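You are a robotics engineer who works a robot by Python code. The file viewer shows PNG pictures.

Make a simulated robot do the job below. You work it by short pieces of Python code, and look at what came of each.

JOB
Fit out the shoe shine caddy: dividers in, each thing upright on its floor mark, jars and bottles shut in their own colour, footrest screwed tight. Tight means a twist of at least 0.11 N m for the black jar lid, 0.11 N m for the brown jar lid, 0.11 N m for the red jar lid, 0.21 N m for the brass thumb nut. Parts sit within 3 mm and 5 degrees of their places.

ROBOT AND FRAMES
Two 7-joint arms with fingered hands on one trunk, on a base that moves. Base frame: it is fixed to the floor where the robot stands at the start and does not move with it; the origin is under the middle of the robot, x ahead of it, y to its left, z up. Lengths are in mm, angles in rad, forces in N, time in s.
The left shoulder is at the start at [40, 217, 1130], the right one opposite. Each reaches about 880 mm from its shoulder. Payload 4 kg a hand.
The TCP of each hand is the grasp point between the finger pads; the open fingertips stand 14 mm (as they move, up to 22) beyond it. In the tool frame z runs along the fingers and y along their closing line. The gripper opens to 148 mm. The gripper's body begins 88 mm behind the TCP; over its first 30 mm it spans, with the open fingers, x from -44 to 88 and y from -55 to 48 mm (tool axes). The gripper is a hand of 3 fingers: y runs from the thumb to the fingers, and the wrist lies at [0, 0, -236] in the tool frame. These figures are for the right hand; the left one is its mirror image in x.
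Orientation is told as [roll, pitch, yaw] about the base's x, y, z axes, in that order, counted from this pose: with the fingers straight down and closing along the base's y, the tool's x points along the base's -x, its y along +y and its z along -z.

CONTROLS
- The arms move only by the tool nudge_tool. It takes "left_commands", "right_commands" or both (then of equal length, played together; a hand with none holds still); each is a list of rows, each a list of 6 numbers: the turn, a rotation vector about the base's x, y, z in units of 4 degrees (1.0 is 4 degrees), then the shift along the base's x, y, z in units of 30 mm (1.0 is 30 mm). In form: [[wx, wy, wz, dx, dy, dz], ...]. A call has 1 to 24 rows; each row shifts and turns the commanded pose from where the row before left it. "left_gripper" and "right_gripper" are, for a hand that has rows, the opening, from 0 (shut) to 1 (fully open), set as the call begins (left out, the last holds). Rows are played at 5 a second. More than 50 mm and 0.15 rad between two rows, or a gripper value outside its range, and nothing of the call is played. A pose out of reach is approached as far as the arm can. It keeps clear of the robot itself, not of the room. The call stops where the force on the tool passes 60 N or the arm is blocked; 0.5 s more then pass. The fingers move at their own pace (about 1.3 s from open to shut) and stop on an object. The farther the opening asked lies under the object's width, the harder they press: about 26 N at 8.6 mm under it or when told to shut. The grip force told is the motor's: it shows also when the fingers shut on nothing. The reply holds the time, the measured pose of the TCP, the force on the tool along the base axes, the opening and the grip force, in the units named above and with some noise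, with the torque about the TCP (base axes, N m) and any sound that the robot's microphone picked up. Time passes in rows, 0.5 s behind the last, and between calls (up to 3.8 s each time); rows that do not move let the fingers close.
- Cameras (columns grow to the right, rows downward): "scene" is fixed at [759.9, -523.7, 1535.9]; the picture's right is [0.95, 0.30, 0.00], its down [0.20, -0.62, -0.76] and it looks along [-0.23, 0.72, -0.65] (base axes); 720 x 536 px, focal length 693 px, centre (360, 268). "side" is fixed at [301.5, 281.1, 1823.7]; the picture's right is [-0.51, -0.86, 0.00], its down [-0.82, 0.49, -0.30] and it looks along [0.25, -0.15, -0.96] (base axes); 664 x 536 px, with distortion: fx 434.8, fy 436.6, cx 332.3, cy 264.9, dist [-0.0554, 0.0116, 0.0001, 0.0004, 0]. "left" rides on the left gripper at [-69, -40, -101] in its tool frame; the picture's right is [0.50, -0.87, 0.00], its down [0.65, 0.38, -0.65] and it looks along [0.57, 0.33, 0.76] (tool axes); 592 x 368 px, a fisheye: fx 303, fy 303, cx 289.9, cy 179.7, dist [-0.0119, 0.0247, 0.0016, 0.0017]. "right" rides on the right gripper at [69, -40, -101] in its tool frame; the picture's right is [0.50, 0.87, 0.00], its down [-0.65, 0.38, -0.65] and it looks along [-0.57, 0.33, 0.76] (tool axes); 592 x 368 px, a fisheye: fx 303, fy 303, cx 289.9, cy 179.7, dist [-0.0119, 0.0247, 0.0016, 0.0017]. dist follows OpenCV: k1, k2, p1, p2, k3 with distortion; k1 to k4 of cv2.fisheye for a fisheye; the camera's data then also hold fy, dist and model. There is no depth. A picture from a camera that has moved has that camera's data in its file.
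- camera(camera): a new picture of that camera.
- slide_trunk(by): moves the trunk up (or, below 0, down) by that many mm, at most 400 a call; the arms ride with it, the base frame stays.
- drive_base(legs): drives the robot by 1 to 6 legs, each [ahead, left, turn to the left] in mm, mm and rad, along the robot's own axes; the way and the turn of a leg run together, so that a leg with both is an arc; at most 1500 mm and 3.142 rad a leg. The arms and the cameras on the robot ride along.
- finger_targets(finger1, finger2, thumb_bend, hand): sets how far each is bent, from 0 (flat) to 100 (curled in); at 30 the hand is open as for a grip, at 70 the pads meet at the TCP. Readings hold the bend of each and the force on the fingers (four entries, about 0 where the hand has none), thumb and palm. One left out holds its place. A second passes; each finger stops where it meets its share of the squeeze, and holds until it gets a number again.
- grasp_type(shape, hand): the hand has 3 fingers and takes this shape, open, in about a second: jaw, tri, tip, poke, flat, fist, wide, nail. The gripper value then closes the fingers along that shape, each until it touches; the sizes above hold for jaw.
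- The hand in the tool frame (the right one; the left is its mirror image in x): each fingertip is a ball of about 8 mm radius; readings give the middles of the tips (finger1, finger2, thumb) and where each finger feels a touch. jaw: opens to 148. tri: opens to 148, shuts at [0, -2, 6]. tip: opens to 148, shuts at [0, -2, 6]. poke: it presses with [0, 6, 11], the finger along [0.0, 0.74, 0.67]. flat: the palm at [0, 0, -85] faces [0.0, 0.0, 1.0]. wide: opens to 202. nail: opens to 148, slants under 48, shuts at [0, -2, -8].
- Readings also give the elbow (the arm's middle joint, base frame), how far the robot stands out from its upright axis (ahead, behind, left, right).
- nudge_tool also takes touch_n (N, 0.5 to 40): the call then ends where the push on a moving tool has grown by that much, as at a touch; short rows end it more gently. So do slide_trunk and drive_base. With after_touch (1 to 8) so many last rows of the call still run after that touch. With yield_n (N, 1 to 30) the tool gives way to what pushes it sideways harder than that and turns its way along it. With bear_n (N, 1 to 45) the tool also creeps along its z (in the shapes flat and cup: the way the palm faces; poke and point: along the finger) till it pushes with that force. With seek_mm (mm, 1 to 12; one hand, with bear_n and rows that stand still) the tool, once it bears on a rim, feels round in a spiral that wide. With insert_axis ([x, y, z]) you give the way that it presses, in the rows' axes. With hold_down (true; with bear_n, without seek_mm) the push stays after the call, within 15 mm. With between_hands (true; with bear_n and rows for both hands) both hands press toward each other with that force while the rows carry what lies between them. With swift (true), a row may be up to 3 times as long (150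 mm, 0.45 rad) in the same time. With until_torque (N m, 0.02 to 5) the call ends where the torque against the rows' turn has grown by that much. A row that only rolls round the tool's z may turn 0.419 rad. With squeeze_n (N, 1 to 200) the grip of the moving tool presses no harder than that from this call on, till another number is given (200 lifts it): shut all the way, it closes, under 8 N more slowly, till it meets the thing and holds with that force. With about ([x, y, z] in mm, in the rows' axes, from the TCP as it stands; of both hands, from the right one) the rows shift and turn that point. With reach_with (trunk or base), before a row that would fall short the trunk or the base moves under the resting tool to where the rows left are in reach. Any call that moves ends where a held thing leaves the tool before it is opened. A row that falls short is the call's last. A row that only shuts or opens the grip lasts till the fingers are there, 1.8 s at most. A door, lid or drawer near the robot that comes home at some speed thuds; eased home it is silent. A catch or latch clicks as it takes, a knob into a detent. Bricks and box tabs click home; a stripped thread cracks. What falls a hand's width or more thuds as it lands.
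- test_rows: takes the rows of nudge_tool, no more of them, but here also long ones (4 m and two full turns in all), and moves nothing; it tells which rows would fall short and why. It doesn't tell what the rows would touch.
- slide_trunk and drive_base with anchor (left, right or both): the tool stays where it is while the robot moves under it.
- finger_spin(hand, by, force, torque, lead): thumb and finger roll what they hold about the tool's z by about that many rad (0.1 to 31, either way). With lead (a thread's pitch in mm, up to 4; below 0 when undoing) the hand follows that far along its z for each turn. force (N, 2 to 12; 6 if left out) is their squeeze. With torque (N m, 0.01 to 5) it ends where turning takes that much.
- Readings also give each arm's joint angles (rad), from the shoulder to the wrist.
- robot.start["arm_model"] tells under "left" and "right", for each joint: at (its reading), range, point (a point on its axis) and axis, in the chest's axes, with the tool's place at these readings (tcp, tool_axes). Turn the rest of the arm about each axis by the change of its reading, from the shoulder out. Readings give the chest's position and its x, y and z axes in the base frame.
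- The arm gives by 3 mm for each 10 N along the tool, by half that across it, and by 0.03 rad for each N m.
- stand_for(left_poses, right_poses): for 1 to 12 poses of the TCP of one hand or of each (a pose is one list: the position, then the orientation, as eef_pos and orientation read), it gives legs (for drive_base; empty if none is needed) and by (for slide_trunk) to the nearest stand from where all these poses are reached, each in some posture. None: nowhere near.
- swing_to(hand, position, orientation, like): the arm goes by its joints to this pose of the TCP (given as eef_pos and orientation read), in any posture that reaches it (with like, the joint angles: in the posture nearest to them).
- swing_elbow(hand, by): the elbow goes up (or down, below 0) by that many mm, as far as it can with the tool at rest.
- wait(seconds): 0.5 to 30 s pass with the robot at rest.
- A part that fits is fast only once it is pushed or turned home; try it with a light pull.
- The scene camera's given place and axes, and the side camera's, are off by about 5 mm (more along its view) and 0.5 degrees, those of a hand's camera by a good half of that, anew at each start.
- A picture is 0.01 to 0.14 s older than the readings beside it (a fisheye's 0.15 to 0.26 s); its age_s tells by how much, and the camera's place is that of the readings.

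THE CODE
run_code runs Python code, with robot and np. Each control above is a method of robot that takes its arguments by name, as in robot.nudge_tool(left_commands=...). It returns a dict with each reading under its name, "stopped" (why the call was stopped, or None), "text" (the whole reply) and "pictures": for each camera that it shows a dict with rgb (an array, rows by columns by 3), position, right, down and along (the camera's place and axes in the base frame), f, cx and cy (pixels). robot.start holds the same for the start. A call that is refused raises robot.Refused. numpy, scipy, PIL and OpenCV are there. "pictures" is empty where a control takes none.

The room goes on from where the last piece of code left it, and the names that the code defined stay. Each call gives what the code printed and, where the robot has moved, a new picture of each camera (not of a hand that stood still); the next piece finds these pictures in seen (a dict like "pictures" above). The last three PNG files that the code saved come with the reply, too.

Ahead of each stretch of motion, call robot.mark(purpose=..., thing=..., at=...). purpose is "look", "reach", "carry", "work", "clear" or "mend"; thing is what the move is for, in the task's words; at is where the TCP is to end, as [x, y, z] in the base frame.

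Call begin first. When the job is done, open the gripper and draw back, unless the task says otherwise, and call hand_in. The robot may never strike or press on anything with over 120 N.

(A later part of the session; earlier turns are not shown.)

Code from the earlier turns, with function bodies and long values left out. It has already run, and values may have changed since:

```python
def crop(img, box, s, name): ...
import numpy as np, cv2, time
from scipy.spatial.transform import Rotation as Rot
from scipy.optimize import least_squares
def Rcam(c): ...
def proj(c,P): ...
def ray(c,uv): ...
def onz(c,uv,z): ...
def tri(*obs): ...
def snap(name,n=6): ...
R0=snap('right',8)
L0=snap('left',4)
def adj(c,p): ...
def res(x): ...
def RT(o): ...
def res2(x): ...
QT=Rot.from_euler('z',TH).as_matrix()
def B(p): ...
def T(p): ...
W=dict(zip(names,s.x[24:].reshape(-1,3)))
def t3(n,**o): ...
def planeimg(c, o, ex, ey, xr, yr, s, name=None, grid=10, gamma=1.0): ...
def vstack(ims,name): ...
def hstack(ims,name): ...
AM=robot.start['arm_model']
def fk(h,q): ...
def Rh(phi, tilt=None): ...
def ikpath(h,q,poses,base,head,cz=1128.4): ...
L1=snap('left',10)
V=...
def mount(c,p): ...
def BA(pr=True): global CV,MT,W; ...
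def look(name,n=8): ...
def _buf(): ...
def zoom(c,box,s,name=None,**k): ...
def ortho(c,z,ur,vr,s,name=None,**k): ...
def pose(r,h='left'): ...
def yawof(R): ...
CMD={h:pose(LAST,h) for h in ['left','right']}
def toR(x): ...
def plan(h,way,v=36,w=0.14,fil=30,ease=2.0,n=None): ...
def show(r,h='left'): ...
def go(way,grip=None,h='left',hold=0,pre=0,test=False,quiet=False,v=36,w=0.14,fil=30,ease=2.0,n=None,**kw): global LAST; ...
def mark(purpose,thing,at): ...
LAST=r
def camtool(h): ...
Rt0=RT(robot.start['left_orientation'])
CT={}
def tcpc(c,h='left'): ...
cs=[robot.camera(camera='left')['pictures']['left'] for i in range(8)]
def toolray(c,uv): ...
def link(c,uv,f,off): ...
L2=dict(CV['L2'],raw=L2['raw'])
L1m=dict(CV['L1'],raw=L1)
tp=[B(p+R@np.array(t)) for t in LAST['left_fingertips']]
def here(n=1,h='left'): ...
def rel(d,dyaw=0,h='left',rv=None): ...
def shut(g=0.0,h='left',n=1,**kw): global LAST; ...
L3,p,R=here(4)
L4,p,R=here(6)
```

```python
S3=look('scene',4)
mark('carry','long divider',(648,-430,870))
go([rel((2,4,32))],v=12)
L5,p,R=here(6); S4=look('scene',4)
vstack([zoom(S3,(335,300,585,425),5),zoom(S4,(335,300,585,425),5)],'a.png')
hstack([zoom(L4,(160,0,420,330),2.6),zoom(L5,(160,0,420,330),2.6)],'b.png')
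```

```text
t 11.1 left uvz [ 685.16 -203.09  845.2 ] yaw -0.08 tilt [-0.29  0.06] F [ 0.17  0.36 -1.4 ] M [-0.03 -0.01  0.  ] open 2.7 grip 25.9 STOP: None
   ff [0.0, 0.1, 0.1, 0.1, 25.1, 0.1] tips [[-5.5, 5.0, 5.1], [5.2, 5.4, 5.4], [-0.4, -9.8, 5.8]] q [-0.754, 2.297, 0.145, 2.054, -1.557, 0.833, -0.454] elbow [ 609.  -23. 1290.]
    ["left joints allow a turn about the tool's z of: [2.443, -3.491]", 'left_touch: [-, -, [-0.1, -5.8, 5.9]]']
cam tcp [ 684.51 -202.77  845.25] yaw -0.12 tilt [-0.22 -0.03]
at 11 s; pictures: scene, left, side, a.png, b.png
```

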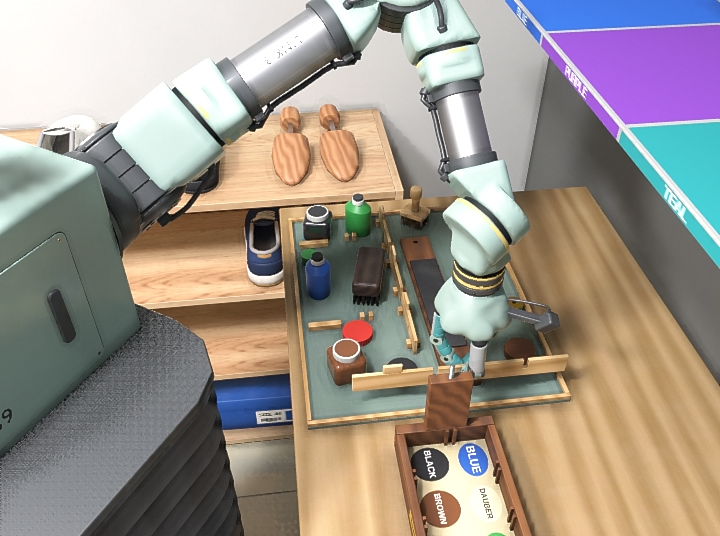

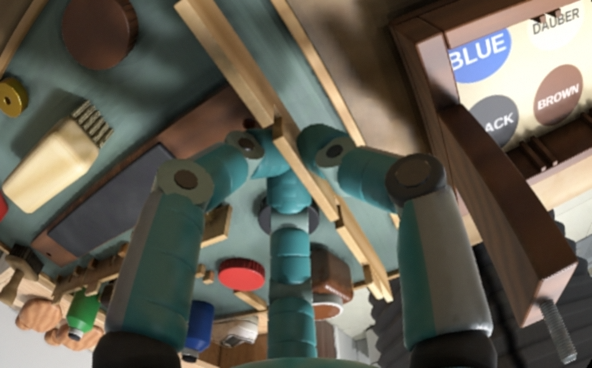

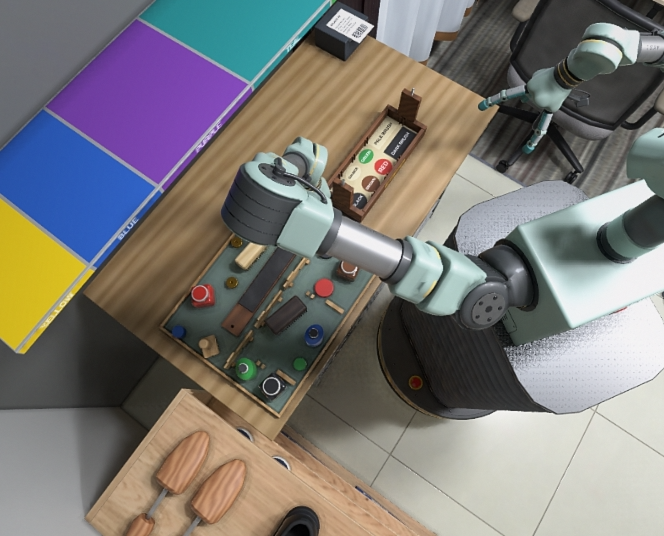

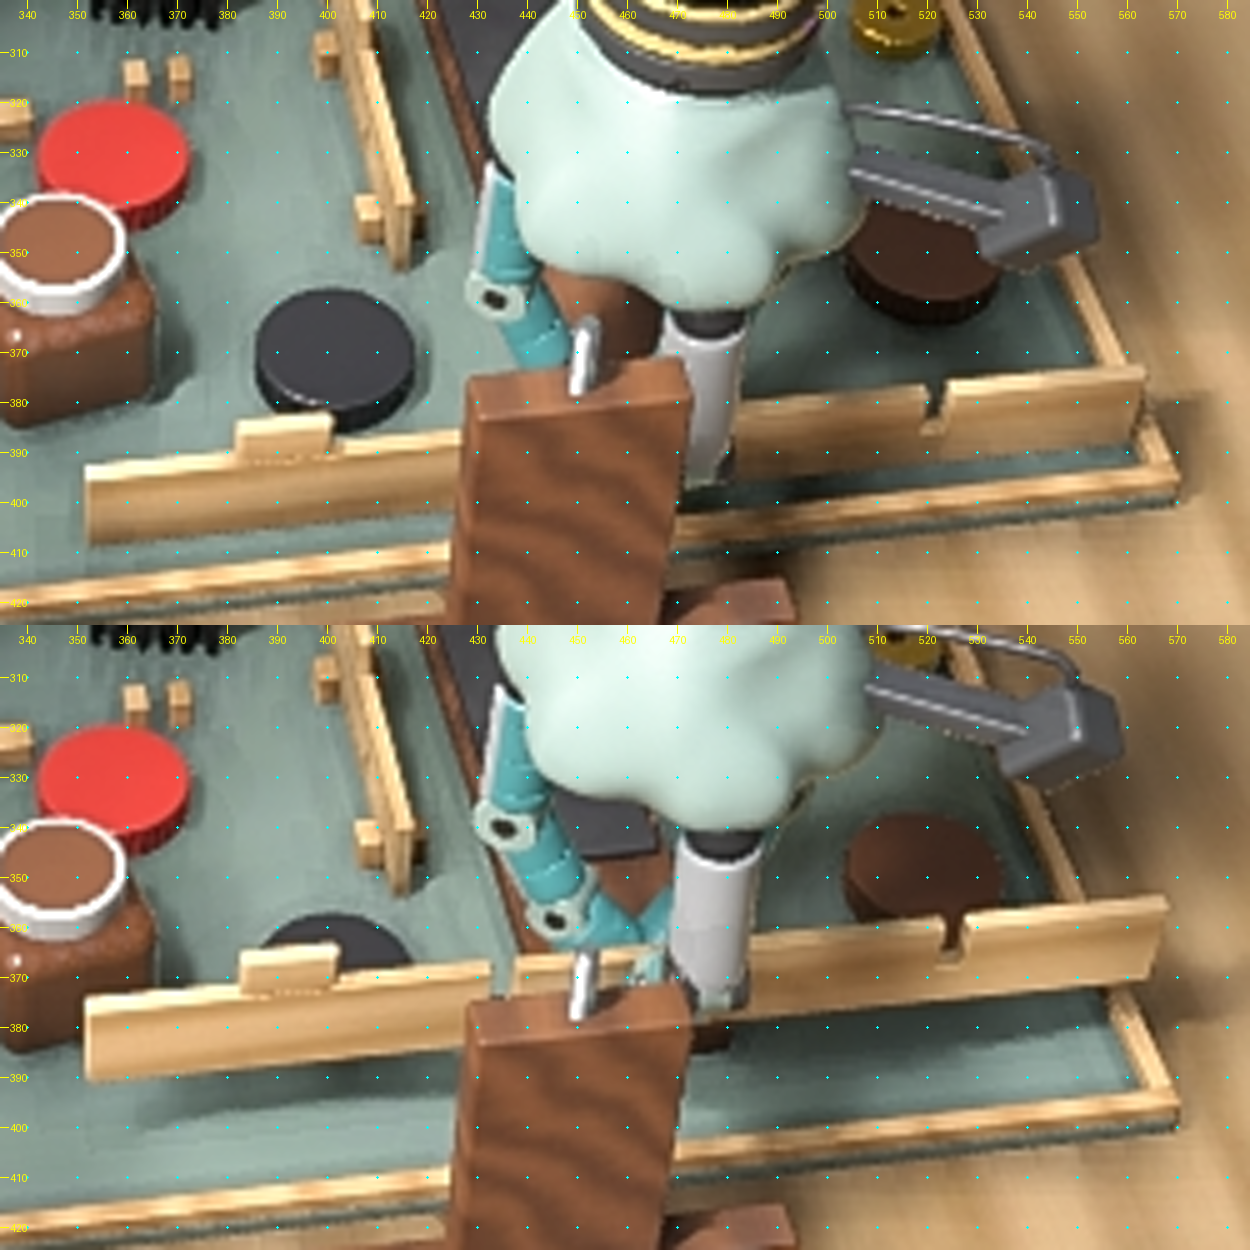

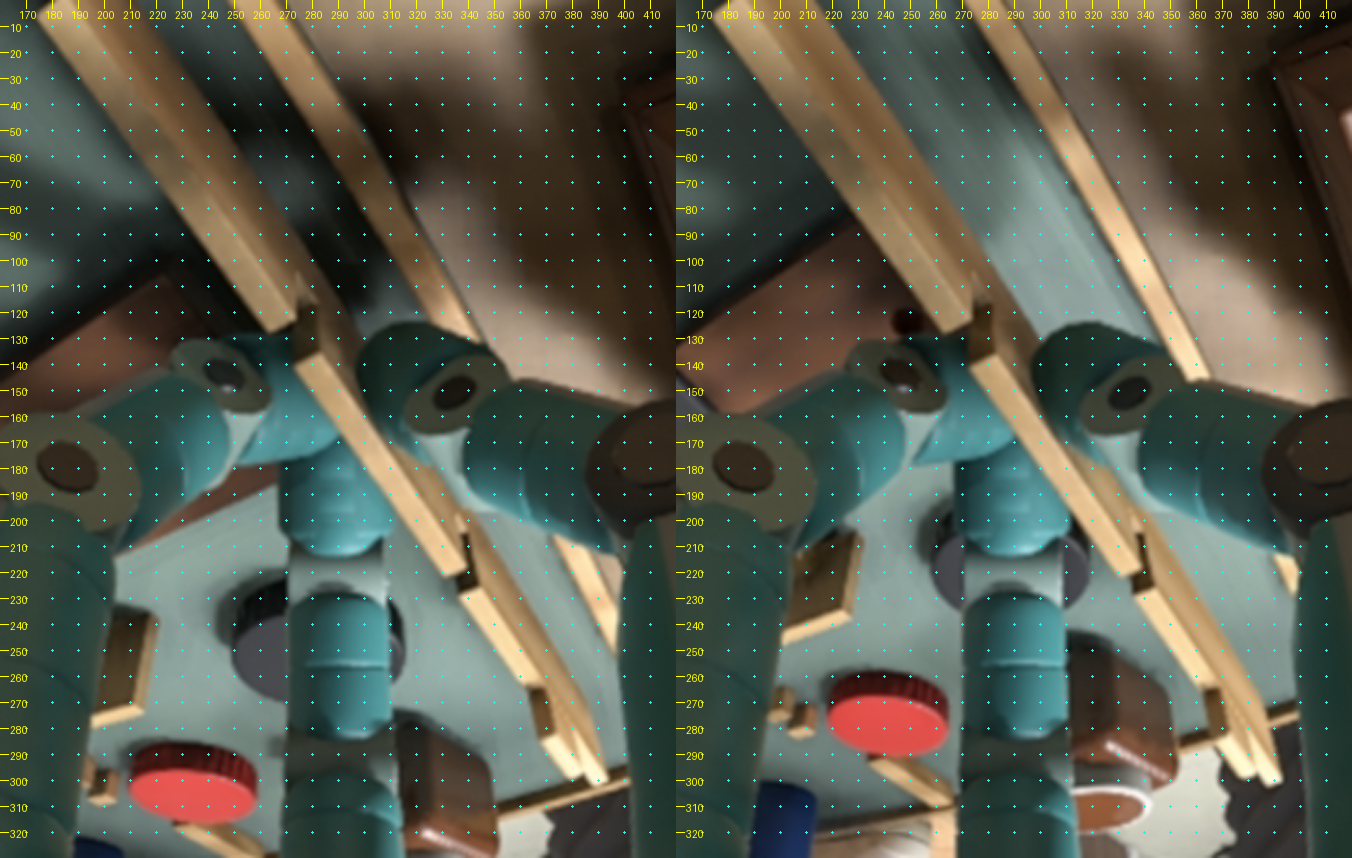

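```python
way=[((688,-203,992),3),((655,-400,992),58),((643.4,-425.6,935),68),((643.4,-425.6,864),76)]
Pp,Rr=go(way,test=True,fil=20)
for p_,R_ in zip(Pp,Rr): print(p_,round(yawof(R_),1))
```

```text
17 rows left hand would fall short: row 15, 16, 17 (row 15: joint 1, 2 at its end (1 is at the shoulder); short by 5.0 mm and 0.017 rad; another posture of the arm reaches the last pose; with reach_with the robot looks for a place from which the rows are in reach)
left fingertips at the last pose, as now bent (base frame): [[756.0, -111.0, 860.0], [758.0, -121.0, 860.0], [772.0, -113.0, 859.0]]
[ 686.  -201.5  843.5] 0.0
[ 686.16 -201.62  855.1 ] 0.2
[ 686.47 -201.85  878.31] 0.7
[ 686.94 -202.2   913.13] 1.4
[ 687.41 -202.55  947.94] 2.1
[ 687.6  -204.53  982.56] 2.9
[ 684.02 -226.75  992.  ] 9.6
[ 679.37 -254.54  992.  ] 17.4
[ 674.71 -282.33  992.  ] 25.1
[ 670.06 -310.12  992.  ] 32.9
[ 665.4  -337.91  992.  ] 40.7
[ 660.75 -365.7   992.  ] 48.4
[ 656.   -392.77  990.38] 56.2
[ 649.64 -411.84  965.64] 62.6
[ 644.23 -423.76  933.49] 68.1
[ 643.4  -425.6   898.82] 72.1
[ 643.4  -425.6   875.61] 74.7
[ 643.4 -425.6  864. ] 76.0
at 11 s; pictures: scene, side
```

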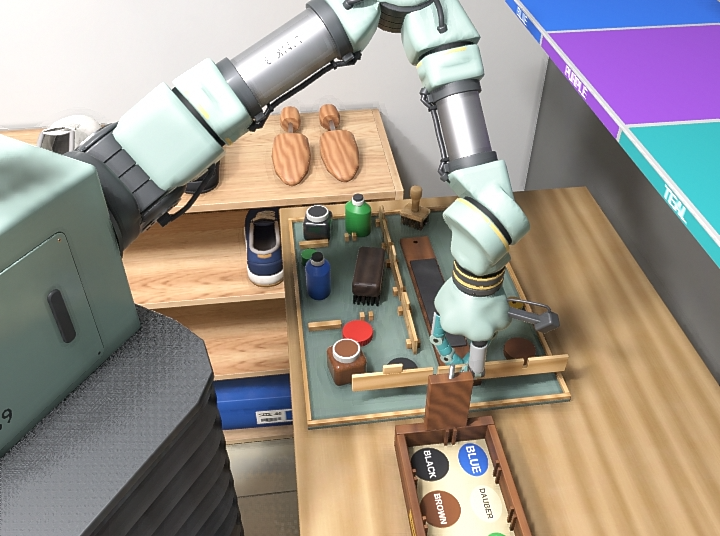

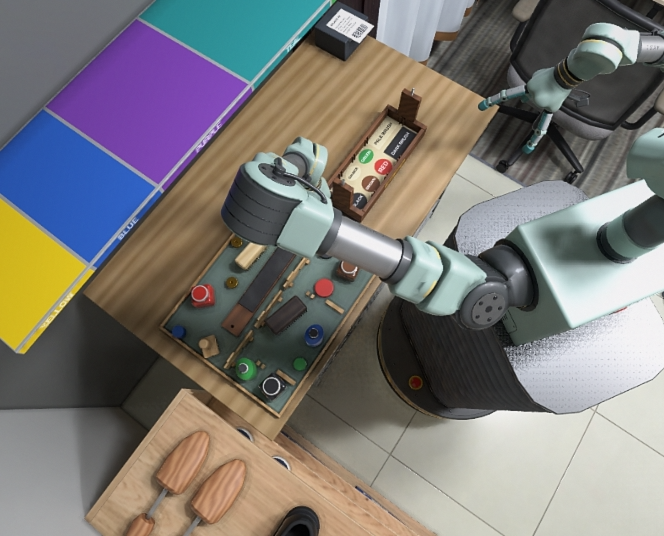

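```python
def chest(r=None):
    r=r or LAST
    return T(r['chest position']), QT.T@np.array(r['chest axes']).T
def fkT(q,h='left'):
    o,Rc=chest(); p,R,pts=fk(h,q); return o+Rc@p,Rc@R,[o+Rc@x for x in pts]
p_,R_,pts=fkT(LAST['left_joint angles']); print(p_,yawof(R_),pts[3],pts[1])
RNG=np.array(AM['left']['range'])
def ikall(p,R,n=60,seed=0):
    rs=np.random.RandomState(seed); out=[]
    for i in range(n):
        q0=RNG[:,0]+rs.rand(7)*(RNG[:,1]-RNG[:,0])
        def f(x):
            a,Rr,pts=fkT(x); return np.r_[(a-p),200*Rot.from_matrix(Rr@R.T).as_rotvec()]
        r=least_squares(f,q0,bounds=(RNG[:,0],RNG[:,1]),max_nfev=40)
        if np.linalg.norm(r.fun)<1: out.append((r.x,fkT(r.x)[2][3]))
    return out
for p_,ph in [((643,-426,830),90),((640,-582,945),60),((685,-202,900),0),((636,170,820),0),((782,208,810),60)]:
    print(p_,ph)
    o=ikall(np.array(p_,float),Rh(ph),36)
    o=[x for x in o if x[0][5]>0]
    for q,e in sorted(o,key=lambda x:(x[0][1]>1.57,x[1][2]))[::2]: print('   ',q,e.round())
```

```text
[ 681.15 -200.48  848.83] 0.00895241955671143 [ 608.58  -25.63 1289.8 ] [ 297.69 -136.81 1130.74]
(643, -426, 830) 90
    [ 1.34  0.66 -1.44  1.79 -2.38  1.95  1.1 ] [ 658. -147. 1064.]
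    [ 1.97  0.44 -2.44  1.79 -1.55  1.    1.42] [ 640. -209. 1241.]
(640, -582, 945) 60
    [ 1.51  0.2  -1.27  1.22 -2.56  2.29  0.25] [ 620. -310. 1118.]
    [ 1.78  0.21 -1.81  1.22 -1.86  1.77  0.52] [ 616. -304. 1201.]
(685, -202, 900) 0
    [ 1.19 -0.29  1.09  2.05  0.48  2.83  2.44] [ 527. -396. 1011.]
    [ 1.05  1.22 -0.9   2.05 -2.46  2.27 -1.02] [ 603.   58. 1074.]
    [ 1.5  -0.38  1.46  2.05  0.9   2.06  2.97] [ 521. -427. 1108.]
    [ 1.91 -0.32  1.97  2.05  1.01  1.39 -2.98] [ 523. -405. 1238.]
    [ 2.34  0.04  2.56  2.05  0.68  0.61 -2.33] [ 544. -272. 1366.]
    [-0.61  2.28  0.16  2.05 -1.48  0.99 -0.59] [ 589.   -7. 1311.]
    [-0.6   2.48 -0.03  2.05 -1.19  0.72 -0.68] [ 580.  -60. 1352.]
(636, 170, 820) 0
    [-0.56  0.86  1.16  1.75  2.85  2.85 -2.78] [381. 164. 939.]
    [-1.09  1.    1.2   1.75 -2.49  2.03 -1.99] [ 360.  213. 1041.]
    [2.2  0.8  1.97 1.75 0.91 0.81 2.87] [ 620.  -20. 1260.]
    [ 2.57  0.91  1.99  1.75  0.42  0.51 -2.91] [ 571.   43. 1296.]
    [ 1.78  2.1  -1.88  1.75 -2.24  1.77 -1.82] [ 363.  221. 1089.]
    [-0.01  2.11 -1.24  1.75 -0.78  0.54 -1.9 ] [ 496.  125. 1293.]
(782, 208, 810) 60
    [ 0.68  0.87  1.14  0.95  1.78  2.52 -2.33] [587.  22. 972.]
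    [ 0.16  1.09  0.72  0.95  2.85  2.4  -1.74] [528. 108. 985.]
    [-0.15  1.26  0.52  0.95 -2.71  2.05 -1.34] [ 510.  145. 1032.]
    [-0.81  1.48  0.59  0.95 -1.98  1.62 -1.08] [ 513.  159. 1102.]
    [-0.68  1.89 -0.52  0.95 -0.71  1.08 -1.22] [ 568.  103. 1191.]
    [-0.99  2.05 -0.72  0.95 -0.05  1.05 -1.55] [ 603.   54. 1196.]
at 11 s; pictures: none, as the robot has not moved
```

```python
def margin(base,head,p,phi,q0):
    Rb=Rot.from_euler('z',head,degrees=True).as_matrix(); ob=np.array([base[0],base[1],1129])+Rb@np.array([7,1,0])
    pc=Rb.T@(np.array(p,float)-ob); Rc=Rb.T@Rh(phi)
    mid=np.array([-0.3,2.1,0,1.5,-1.3,1.2,0]); wt=np.array([1,2.2,.15,0,.15,.3,.05])*2
    def f(x):
        a,Rr,pts=fk('left',x); return np.r_[(a-pc),200*Rot.from_matrix(Rr@Rc.T).as_rotvec(),wt*(x-mid)]
    r=least_squares(f,q0,bounds=(RNG[:,0],RNG[:,1]))
    return r.x,np.linalg.norm(r.fun[:6]),Rb@fk('left',r.x)[2][3]+ob
keys=[((643,-426,825),90),((640,-582,940),60),((610,-515,840),90),((660,-515,840),90),((616,-313,850),0),((534,-144,845),60),((806,-47,800),60),((782,208,800),60),((522,180,840),60),((500,106,800),60)]
for base,head in [((140,-290),-55),((140,-290),-62),((140,-265),-66),((140,-255),-72)]:
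    print(base,head)
    for p_,ph in keys:
        q,e,el=margin(base,head,p_,ph,np.array([-.6,2.2,0,1.8,-1.4,1,0]))
        print('  ',p_,q,round(e,1),el.round())
```

```text
(140, -290) -55
   (643, -426, 825) [-1.    2.23  0.49  2.09 -1.82  1.04  1.66] 0.0 [ 692. -214. 1235.]
   (640, -582, 940) [-1.13  2.48  1.    1.64 -1.67  1.52  0.82] 0.0 [ 670. -313. 1246.]
   (610, -515, 840) [-1.15  2.42  0.75  1.95 -1.75  1.14  1.7 ] 0.0 [ 682. -292. 1228.]
   (660, -515, 840) [-1.15  2.38  0.72  1.81 -1.68  1.16  1.49] 0.0 [ 687. -280. 1224.]
   (616, -313, 850) [-0.51  2.09 -0.04  2.4  -1.95  0.98  0.13] 0.0 [ 667. -113. 1274.]
   (534, -144, 845) [ 0.06  2.23 -1.2   2.51 -1.86  0.43  0.82] 40.4 [ 591.  -25. 1332.]
   (806, -47, 800) [-0.31  2.06 -1.01  1.58 -0.55  0.57 -0.67] 0.0 [ 650.  -58. 1267.]
   (782, 208, 800) [-0.22  1.75 -1.84  0.88  0.27  1.15 -1.86] 0.0 [ 640.    8. 1169.]
   (522, 180, 840) [-0.03  2.04 -2.33  1.92 -1.67 -0.85  0.67] 0.0 [ 607.    5. 1276.]
   (500, 106, 800) [-0.08  2.02 -2.16  2.18 -1.3  -0.69  0.21] 0.0 [ 616.   -0. 1267.]
(140, -290) -62
   (643, -426, 825) [-0.8   2.14  0.22  2.17 -1.84  0.95  1.73] 0.0 [ 697. -229. 1251.]
   (640, -582, 940) [-0.99  2.34  0.82  1.76 -1.63  1.44  0.89] 0.0 [ 679. -319. 1263.]
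   (610, -515, 840) [-1.05  2.27  0.61  2.05 -1.79  1.11  1.77] 0.0 [ 694. -301. 1235.]
   (660, -515, 840) [-1.02  2.25  0.54  1.91 -1.69  1.09  1.56] 0.0 [ 696. -289. 1236.]
   (616, -313, 850) [-0.23  2.1  -0.44  2.46 -1.99  0.86  0.2 ] 0.0 [ 665. -134. 1295.]
   (534, -144, 845) [ 0.18  2.29 -1.54  2.51 -1.93  0.25  0.86] 40.4 [ 594.  -54. 1344.]
   (806, -47, 800) [-0.28  2.06 -1.31  1.58 -0.03  0.54 -1.12] 0.0 [ 669. -111. 1271.]
   (782, 208, 800) [ 1.07  1.95 -2.57  0.77 -0.45  1.15 -1.57] 0.2 [ 600.   40. 1166.]
   (522, 180, 840) [-0.25  1.71 -2.57  1.83 -1.21 -1.44  0.77] 0.1 [ 664.  -41. 1171.]
   (500, 106, 800) [ 0.2   1.96 -2.57  2.11 -1.33 -0.82  0.3 ] 0.0 [ 631.  -21. 1248.]
(140, -265) -66
   (643, -426, 825) [-0.75  2.12  0.15  2.16 -1.82  0.94  1.75] 0.0 [ 699. -232. 1254.]
   (640, -582, 940) [-0.96  2.31  0.77  1.74 -1.61  1.43  0.89] 0.0 [ 679. -320. 1264.]
   (610, -515, 840) [-1.01  2.25  0.56  2.03 -1.77  1.09  1.78] 0.0 [ 694. -304. 1238.]
   (660, -515, 840) [-0.98  2.22  0.48  1.89 -1.66  1.08  1.57] 0.0 [ 696. -291. 1239.]
   (616, -313, 850) [-0.2   2.11 -0.5   2.46 -1.98  0.84  0.25] 0.0 [ 671. -140. 1298.]
   (534, -144, 845) [-0.07  2.29 -1.51  2.51 -0.39 -0.06 -0.49] 45.2 [ 630. -112. 1348.]
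   (806, -47, 800) [-0.28  2.07 -1.4   1.62  0.14  0.52 -1.24] 0.0 [ 678. -121. 1273.]
   (782, 208, 800) [-0.43  1.55 -2.33  0.87 -1.37 -1.51  1.79] 0.1 [ 675.  -39. 1112.]
   (522, 180, 840) [-0.37  1.6  -2.57  1.88 -1.05 -1.62  0.81] 0.1 [ 678.  -44. 1135.]
   (500, 106, 800) [-0.02  1.78 -2.57  2.15 -1.12 -1.16  0.39] 0.1 [ 674.  -47. 1192.]
(140, -255) -72
   (643, -426, 825) [-0.56  2.08 -0.1   2.2  -1.83  0.88  1.8 ] 0.0 [ 699. -243. 1264.]
   (640, -582, 940) [-0.82  2.23  0.59  1.79 -1.58  1.38  0.92] 0.0 [ 682. -324. 1275.]
   (610, -515, 840) [-0.87  2.18  0.37  2.08 -1.76  1.03  1.83] 0.0 [ 694. -313. 1250.]
   (660, -515, 840) [-0.83  2.16  0.28  1.94 -1.64  1.01  1.61] 0.0 [ 697. -301. 1251.]
   (616, -313, 850) [-0.07  2.16 -0.75  2.49 -2.01  0.72  0.33] 0.0 [ 668. -164. 1316.]
   (534, -144, 845) [ 0.11  2.29 -1.77  2.51 -0.47 -0.07 -0.47] 44.2 [ 627. -108. 1348.]
   (806, -47, 800) [-0.28  2.04 -1.59  1.61  0.48  0.6  -1.57] 0.0 [ 692. -160. 1265.]
   (782, 208, 800) [-0.86  1.39 -2.14  0.81 -1.08 -1.67  1.85] 0.1 [ 672.  -44. 1084.]
   (522, 180, 840) [-0.83  1.42 -2.23  1.84 -0.87 -1.85  0.93] 0.1 [ 677.  -52. 1092.]
   (500, 106, 800) [-0.49  1.53 -2.34  2.12 -0.91 -1.58  0.61] 0.1 [ 694.  -82. 1108.]
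at 11 s; pictures: none, as the robot has not moved
```

```python
m=AM['left']; AX=np.array(m['axis']); AX/=np.linalg.norm(AX,axis=1)[:,None]; PT=np.array(m['point']); AT=np.array(m['at']); TL=np.array(m['tool_axes']).T
SH=PT[1]; WR=PT[5]
def rotm(a,t): return Rot.from_rotvec(np.outer(np.atleast_1d(t),a)).as_matrix()
def sub1(a,p,q):
    p=p-np.outer(p@a,a); q=q-np.outer(q@a,a); return np.arctan2(np.cross(p,q)@a,(p*q).sum(1))
def dec3(R,a1,a2,a3,sg):
    q=R@a3; p=np.tile(a3,(len(R),1)); c=a1@a2
    al=(c*(p@a2)-q@a1)/(c*c-1); be=(c*(q@a1)-p@a2)/(c*c-1); cr=np.cross(a1,a2)
    g2=(1-al**2-be**2-2*al*be*c)/(cr@cr); ok=g2>=0; g=sg*np.sqrt(np.maximum(g2,0))
    z=np.outer(al,a1)+np.outer(be,a2)+np.outer(g,cr)
    t2=sub1(a2,p,z); t1=sub1(a1,z,q)
    R3=np.transpose(rotm(a1,t1)@rotm(a2,t2),(0,2,1))@R
    x=np.cross(a3,a2); t3=sub1(a3,np.tile(x,(len(R),1)),R3@x)
    return np.stack([t1,t2,t3],1),ok
q4s=np.linspace(0.3,2.9,200); w4=np.einsum('nij,j->ni',rotm(AX[3],q4s-AT[3]),WR-PT[3])+PT[3]-SH; d4=np.linalg.norm(w4,axis=1)
def swivel(pc,Rc,ns=72):
    w=pc-Rc[:,2]*235.6-SH; d=np.linalg.norm(w)
    if d>d4.max() or d<d4.min(): return np.zeros((0,7)),np.zeros((0,3))
    q4=np.interp(-d,-d4[d4.argmax():],q4s[d4.argmax():]); R4=rotm(AX[3],q4-AT[3])[0]; w0=R4@(WR-PT[3])+PT[3]-SH
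    R0_=Rot.align_vectors([w],[w0])[0].as_matrix(); Rs=rotm(w/d,np.linspace(0,2*np.pi,ns,endpoint=False))@R0_
    Rw=np.transpose(Rs@R4,(0,2,1))@Rc@TL.T; Q=[];E=[]
    for s1 in (1,-1):
        a,ok1=dec3(Rs,*AX[:3],s1)
        for s2 in (1,-1):
            b,ok2=dec3(Rw,*AX[4:],s2); q=np.c_[a+AT[:3],np.full(ns,q4),b+AT[4:]]
            mid=RNG.mean(1); q=(q-mid+np.pi)%(2*np.pi)-np.pi+mid
            k=ok1&ok2; Q.append(q[k]); E.append((Rs@(PT[3]-SH)+SH)[k])
    return np.concatenate(Q),np.concatenate(E)
def best(base,head,cz,p,phi,br):
    Rb=Rot.from_euler('z',head,degrees=True).as_matrix(); ob=np.array([base[0],base[1],cz])+Rb@np.array([7,1,0])
    Q,E=swivel(Rb.T@(np.array(p,float)-ob),Rb.T@Rh(phi))
    if not len(Q): return -1,None,None
    E=E@Rb.T+ob
    mg=np.minimum(Q-RNG[:,0],RNG[:,1]-Q)[:,:6]; mg=np.c_[mg,(Q[:,1]-np.pi/2)*br,Q[:,5]-0.2,(E[:,2]-1000)/300,Q[:,3]-0.55].min(1)
    i=mg.argmax(); return mg[i],Q[i],E[i]
keys=[((643,-426,825),90),((640,-582,940),60),((610,-515,840),90),((660,-515,840),90),((671,-435,870),90),((616,-313,850),0),((534,-144,845),60),((558,-75,795),60),((510,35,870),60),((786,-141,795),60),((806,-47,800),60),((781,207,800),60),((784,107,845),60),((522,180,845),60),((500,106,800),60),((636,170,812),0),((600,0,1000),60)]
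res_=[]
for br in (1,-1):
  for head in (-15,-25,-35,-42,-50,-57):
    for vb in (-350,-320,-290,-260):
        for cz in (930,980,1030,1129):
            ms=[best((140,vb),head,cz,p_,ph,br)[0] for p_,ph in keys]; res_.append((round(min(ms),2),br,head,vb,cz,int(np.argmin(ms))))
for br in (1,-1): print(sorted([x for x in res_ if x[1]==br],reverse=True)[:10])
```

```text
[(np.float64(-0.03), 1, -50, -320, 930, 6), (np.float64(-0.04), 1, -57, -320, 930, 6), (np.float64(-0.07), 1, -42, -350, 980, 6), (np.float64(-0.07), 1, -57, -290, 930, 6), (np.float64(-0.08), 1, -50, -290, 930, 1), (np.float64(-0.08), 1, -50, -350, 980, 6), (np.float64(-0.09), 1, -57, -260, 930, 6), (np.float64(-0.11), 1, -42, -350, 930, 1), (np.float64(-0.12), 1, -42, -350, 1129, 6), (np.float64(-0.12), 1, -42, -350, 1030, 6)]
[(np.float64(0.12), -1, -25, -320, 930, 11), (np.float64(0.05), -1, -25, -290, 980, 6), (np.float64(0.05), -1, -25, -320, 980, 6), (np.float64(0.04), -1, -35, -260, 930, 1), (np.float64(0.04), -1, -35, -290, 930, 6), (np.float64(0.04), -1, -35, -320, 930, 6), (np.float64(0.01), -1, -25, -290, 1129, 6), (np.float64(0.01), -1, -25, -290, 1030, 6), (np.float64(-0.0), -1, -15, -290, 1129, 1), (np.float64(-0.0), -1, -25, -260, 1129, 8)]
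at 11 s; pictures: none, as the robot has not moved
```

```python
kn=['longdiv','farstud','darkpl','palepl','green','black','njar','rlid','bbot','nlid','nut2','bcap','rjar','kjar','gcap','div1','via']
print(' '*26,' '.join('%7s'%k for k in kn))
for br,base,head,cz in [(1,(140,-290),-50,1129),(1,(140,-290),-57,1129),(1,(140,-290),-50,1030),(1,(140,-320),-50,1030),(1,(140,-350),-45,1030),(1,(140,-350),-45,1080),(1,(140,-350),-50,1129),(1,(140,-320),-50,930),(1,(130,-370),-50,1080),(1,(110,-370),-50,1080),(1,(140,-400),-40,1080),(-1,(140,-290),-35,1129),(-1,(140,-290),-25,1129),(-1,(140,-290),-15,1129),(-1,(140,-270),-20,1060)]:
    print('%2d %-12s %4d %5d'%(br,base,head,cz),' '.join('%7.2f'%best(base,head,cz,p_,ph,br)[0] for p_,ph in keys))
```

```text
longdiv farstud  darkpl  palepl   green   black    njar    rlid    bbot    nlid    nut2    bcap    rjar    kjar    gcap    div1     via
 1 (140, -290)   -50  1129    0.13   -0.04   -0.00    0.00    0.18    0.17   -0.21    0.00    0.05    0.45    0.46    0.39    0.50    0.49    0.29    0.48    0.25
 1 (140, -290)   -57  1129    0.26    0.10    0.11    0.11    0.32    0.09   -0.22    0.01    0.09    0.44    0.43    0.32    0.50    0.28    0.35    0.43    0.08
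 1 (140, -290)   -50  1030    0.26   -0.02    0.09    0.10    0.28    0.17   -0.21   -0.07    0.08    0.50    0.49    0.45    0.47    0.43    0.24    0.37    0.25
 1 (140, -320)   -50  1030    0.33    0.06    0.13    0.17    0.36    0.13   -0.18   -0.02    0.16    0.49    0.49    0.27    0.46    0.40    0.34    0.43    0.18
 1 (140, -350)   -45  1030    0.30    0.01    0.12    0.13    0.32    0.15   -0.13    0.04    0.13    0.48    0.48    0.07    0.50    0.43    0.37    0.40    0.24
 1 (140, -350)   -45  1080    0.25    0.02    0.06    0.08    0.28    0.13   -0.15    0.06    0.19    0.49    0.48    0.04    0.50    0.48    0.42    0.47    0.30
 1 (140, -350)   -50  1129    0.25    0.07    0.08    0.10    0.31    0.09   -0.14    0.11    0.23    0.43    0.45   -0.16    0.44    0.37    0.44    0.46    0.16
 1 (140, -320)   -50   930    0.34    0.01    0.19    0.21    0.34    0.25   -0.03    0.05    0.14    0.39    0.38    0.17    0.35    0.20    0.30    0.33    0.12
 1 (130, -370)   -50  1080    0.33    0.15    0.20    0.22    0.43    0.10   -0.09    0.13    0.31    0.49    0.50   -1.00    0.45    0.34    0.48    0.49    0.16
 1 (110, -370)   -50  1080    0.40    0.15    0.19    0.22    0.43    0.18   -0.03    0.19    0.31    0.49    0.49   -1.00    0.34    0.37    0.49    0.50    0.20
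 1 (140, -400)   -40  1080    0.26    0.03    0.07    0.10    0.28    0.14   -0.06    0.16    0.17    0.49    0.49   -1.00    0.41    0.49    0.43    0.50    0.33
-1 (140, -290)   -35  1129    0.52    0.61    0.57    0.55    0.57    0.36   -0.10    0.06    0.02    0.44    0.51    0.40    0.60    0.46    0.22    0.63    0.29
-1 (140, -290)   -25  1129    0.53    0.35    0.52    0.51    0.58    0.50    0.01    0.14    0.05    0.44    0.47    0.32    0.57    0.45    0.23    0.58    0.35
-1 (140, -290)   -15  1129    0.53   -0.00    0.33    0.29    0.52    0.57    0.13    0.25    0.12    0.46    0.44    0.11    0.52    0.48    0.27    0.54    0.27
-1 (140, -270)   -20  1060    0.49   -0.15    0.38    0.35    0.55    0.55    0.07    0.13    0.06    0.38    0.38    0.39    0.54    0.40    0.15    0.59    0.29
at 11 s; pictures: none, as the robot has not moved
```

```python
go([((688,-201,992),8)],quiet=True)
r=robot.drive_base(legs=[[0,0,float(np.radians(-23))]]); LAST=r; show(r)
print(T(list(r['robot x, y, heading'][:2])+[0]),np.degrees(r['robot x, y, heading'][2])-25)
L6,p,R=here(6)
CMD={'left':((pose(r)[0]+p)/2,R),'right':pose(r,'right')}
way=[((650,-425,975),45),((643.4,-425.6,925),66),((643.4,-425.6,864),76)]
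Pp,Rr=go(way,test=True,fil=20)
for p_,R_ in zip(Pp,Rr): print(p_,round(yawof(R_),1))
```

```text
t 14.7 left uvz [ 680.21 -418.15  995.  ] yaw -15.09 tilt [0.13 0.03] F [-1.06 -0.61 -1.1 ] M [0.   0.01 0.01] open 2.7 grip 26.2 STOP: None
   ff [0.0, 0.1, 0.0, 0.0, 25.1, 0.1] tips [[-4.4, 4.3, 5.3], [5.2, 5.4, 5.4], [-0.4, -9.8, 5.8]] q [-0.358, 2.346, 0.126, 2.007, -1.309, 1.206, -0.688] elbow [ 626. -174. 1360.]
    ['left_touch: [-, -, [0.1, -6.2, 5.6]]']
[ 143.37 -290.73    0.  ] -57.94507322002233
cam tcp [ 679.47 -420.    994.65] yaw -15.14 tilt [0.11 0.06]
14 rows every row is in reach
left fingertips at the last pose, as now bent (base frame): [[758.0, -110.0, 858.0], [759.0, -120.0, 858.0], [772.0, -112.0, 857.0]]
[ 679.84 -419.07  994.82] -15.1
[ 678.54 -419.33  993.96] -12.5
[ 675.94 -419.85  992.24] -7.3
[ 672.05 -420.62  989.65] 0.6
[ 668.15 -421.39  987.06] 8.4
[ 664.26 -422.17  984.47] 16.3
[ 660.36 -422.94  981.89] 24.1
[ 656.47 -423.72  979.3 ] 32.0
[ 652.57 -424.49  976.71] 39.8
[ 649.2  -425.06  968.26] 47.7
[ 646.7  -425.3   949.96] 55.5
[ 644.29 -425.52  930.86] 63.4
[ 643.4  -425.6   899.23] 70.2
[ 643.4  -425.6   875.74] 74.1
[ 643.4 -425.6  864. ] 76.0
at 15 s; pictures: scene, right, left, side
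```

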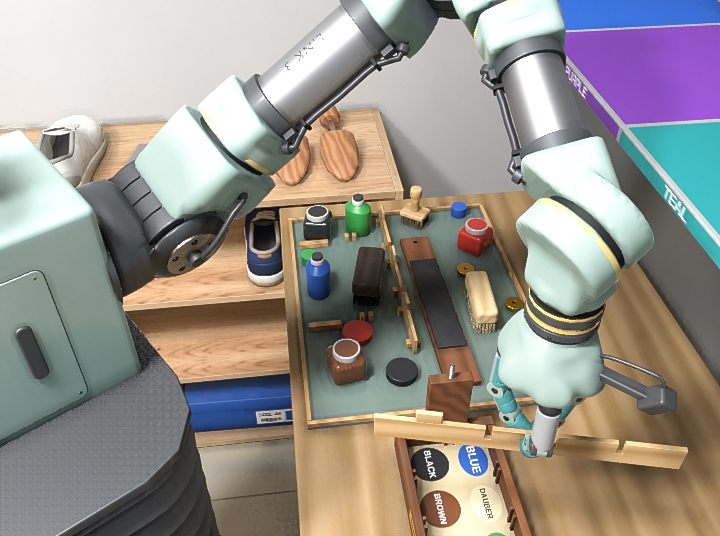

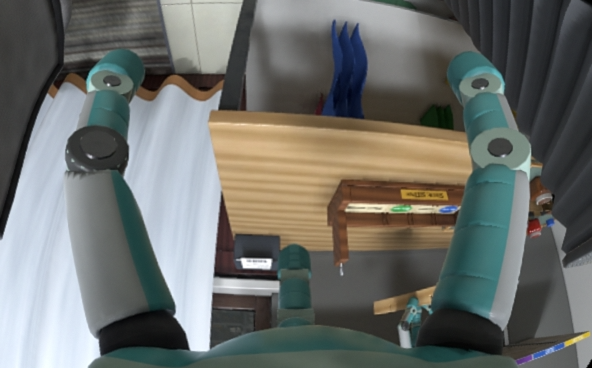

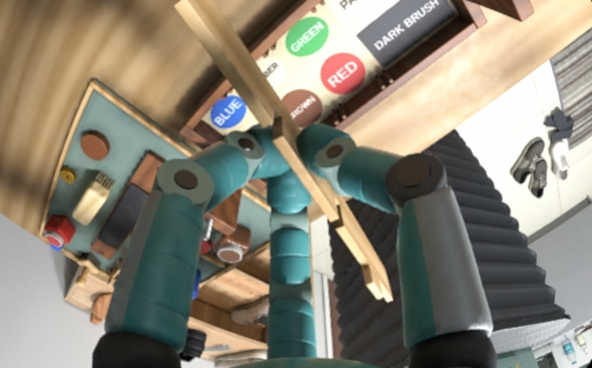

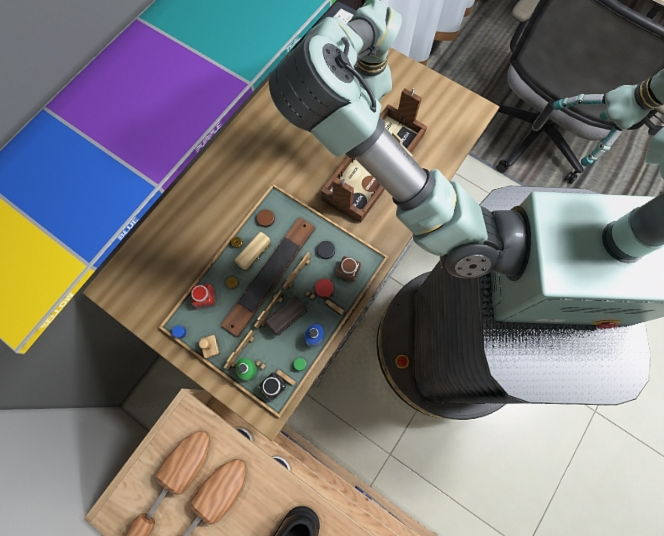

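```python
S6=look('scene',4)
way=[((650,-425,975),45),((643.4,-425.6,925),68),((643.4,-425.6,860),80)]
go(way,fil=20)
L7,p,R=here(8); S7=look('scene',6)
zoom(L7,(140,0,480,340),4,'a.png',gamma=0.8)
zoom(S7,(385,370,565,536),6,'b.png',gamma=0.8)
```

```text
t 18.1 left uvz [ 643.05 -426.86  858.4 ] yaw 79.91 tilt [-0.34  0.06] F [-0.26 -0.32 -0.6 ] M [-0.01  0.    0.01] open 2.9 grip 25.9 STOP: None
   ff [0.0, 0.0, 0.0, 0.0, 25.0, 0.1] tips [[-4.4, 4.3, 5.3], [5.2, 5.4, 5.4], [-0.4, -9.8, 5.8]] q [-0.728, 2.325, 0.188, 2.155, -1.609, 0.852, 1.477] elbow [ 668. -232. 1300.]
    ["left joints allow a turn about the tool's z of: [4.363, -1.571]", 'left_touch: [-, -, [-0.1, -5.5, 5.8]]']
cam tcp [ 641.86 -426.41  857.38] yaw 80.03 tilt [-0.28  0.07]
at 18 s; pictures: scene, left, side, a.png, b.png
```

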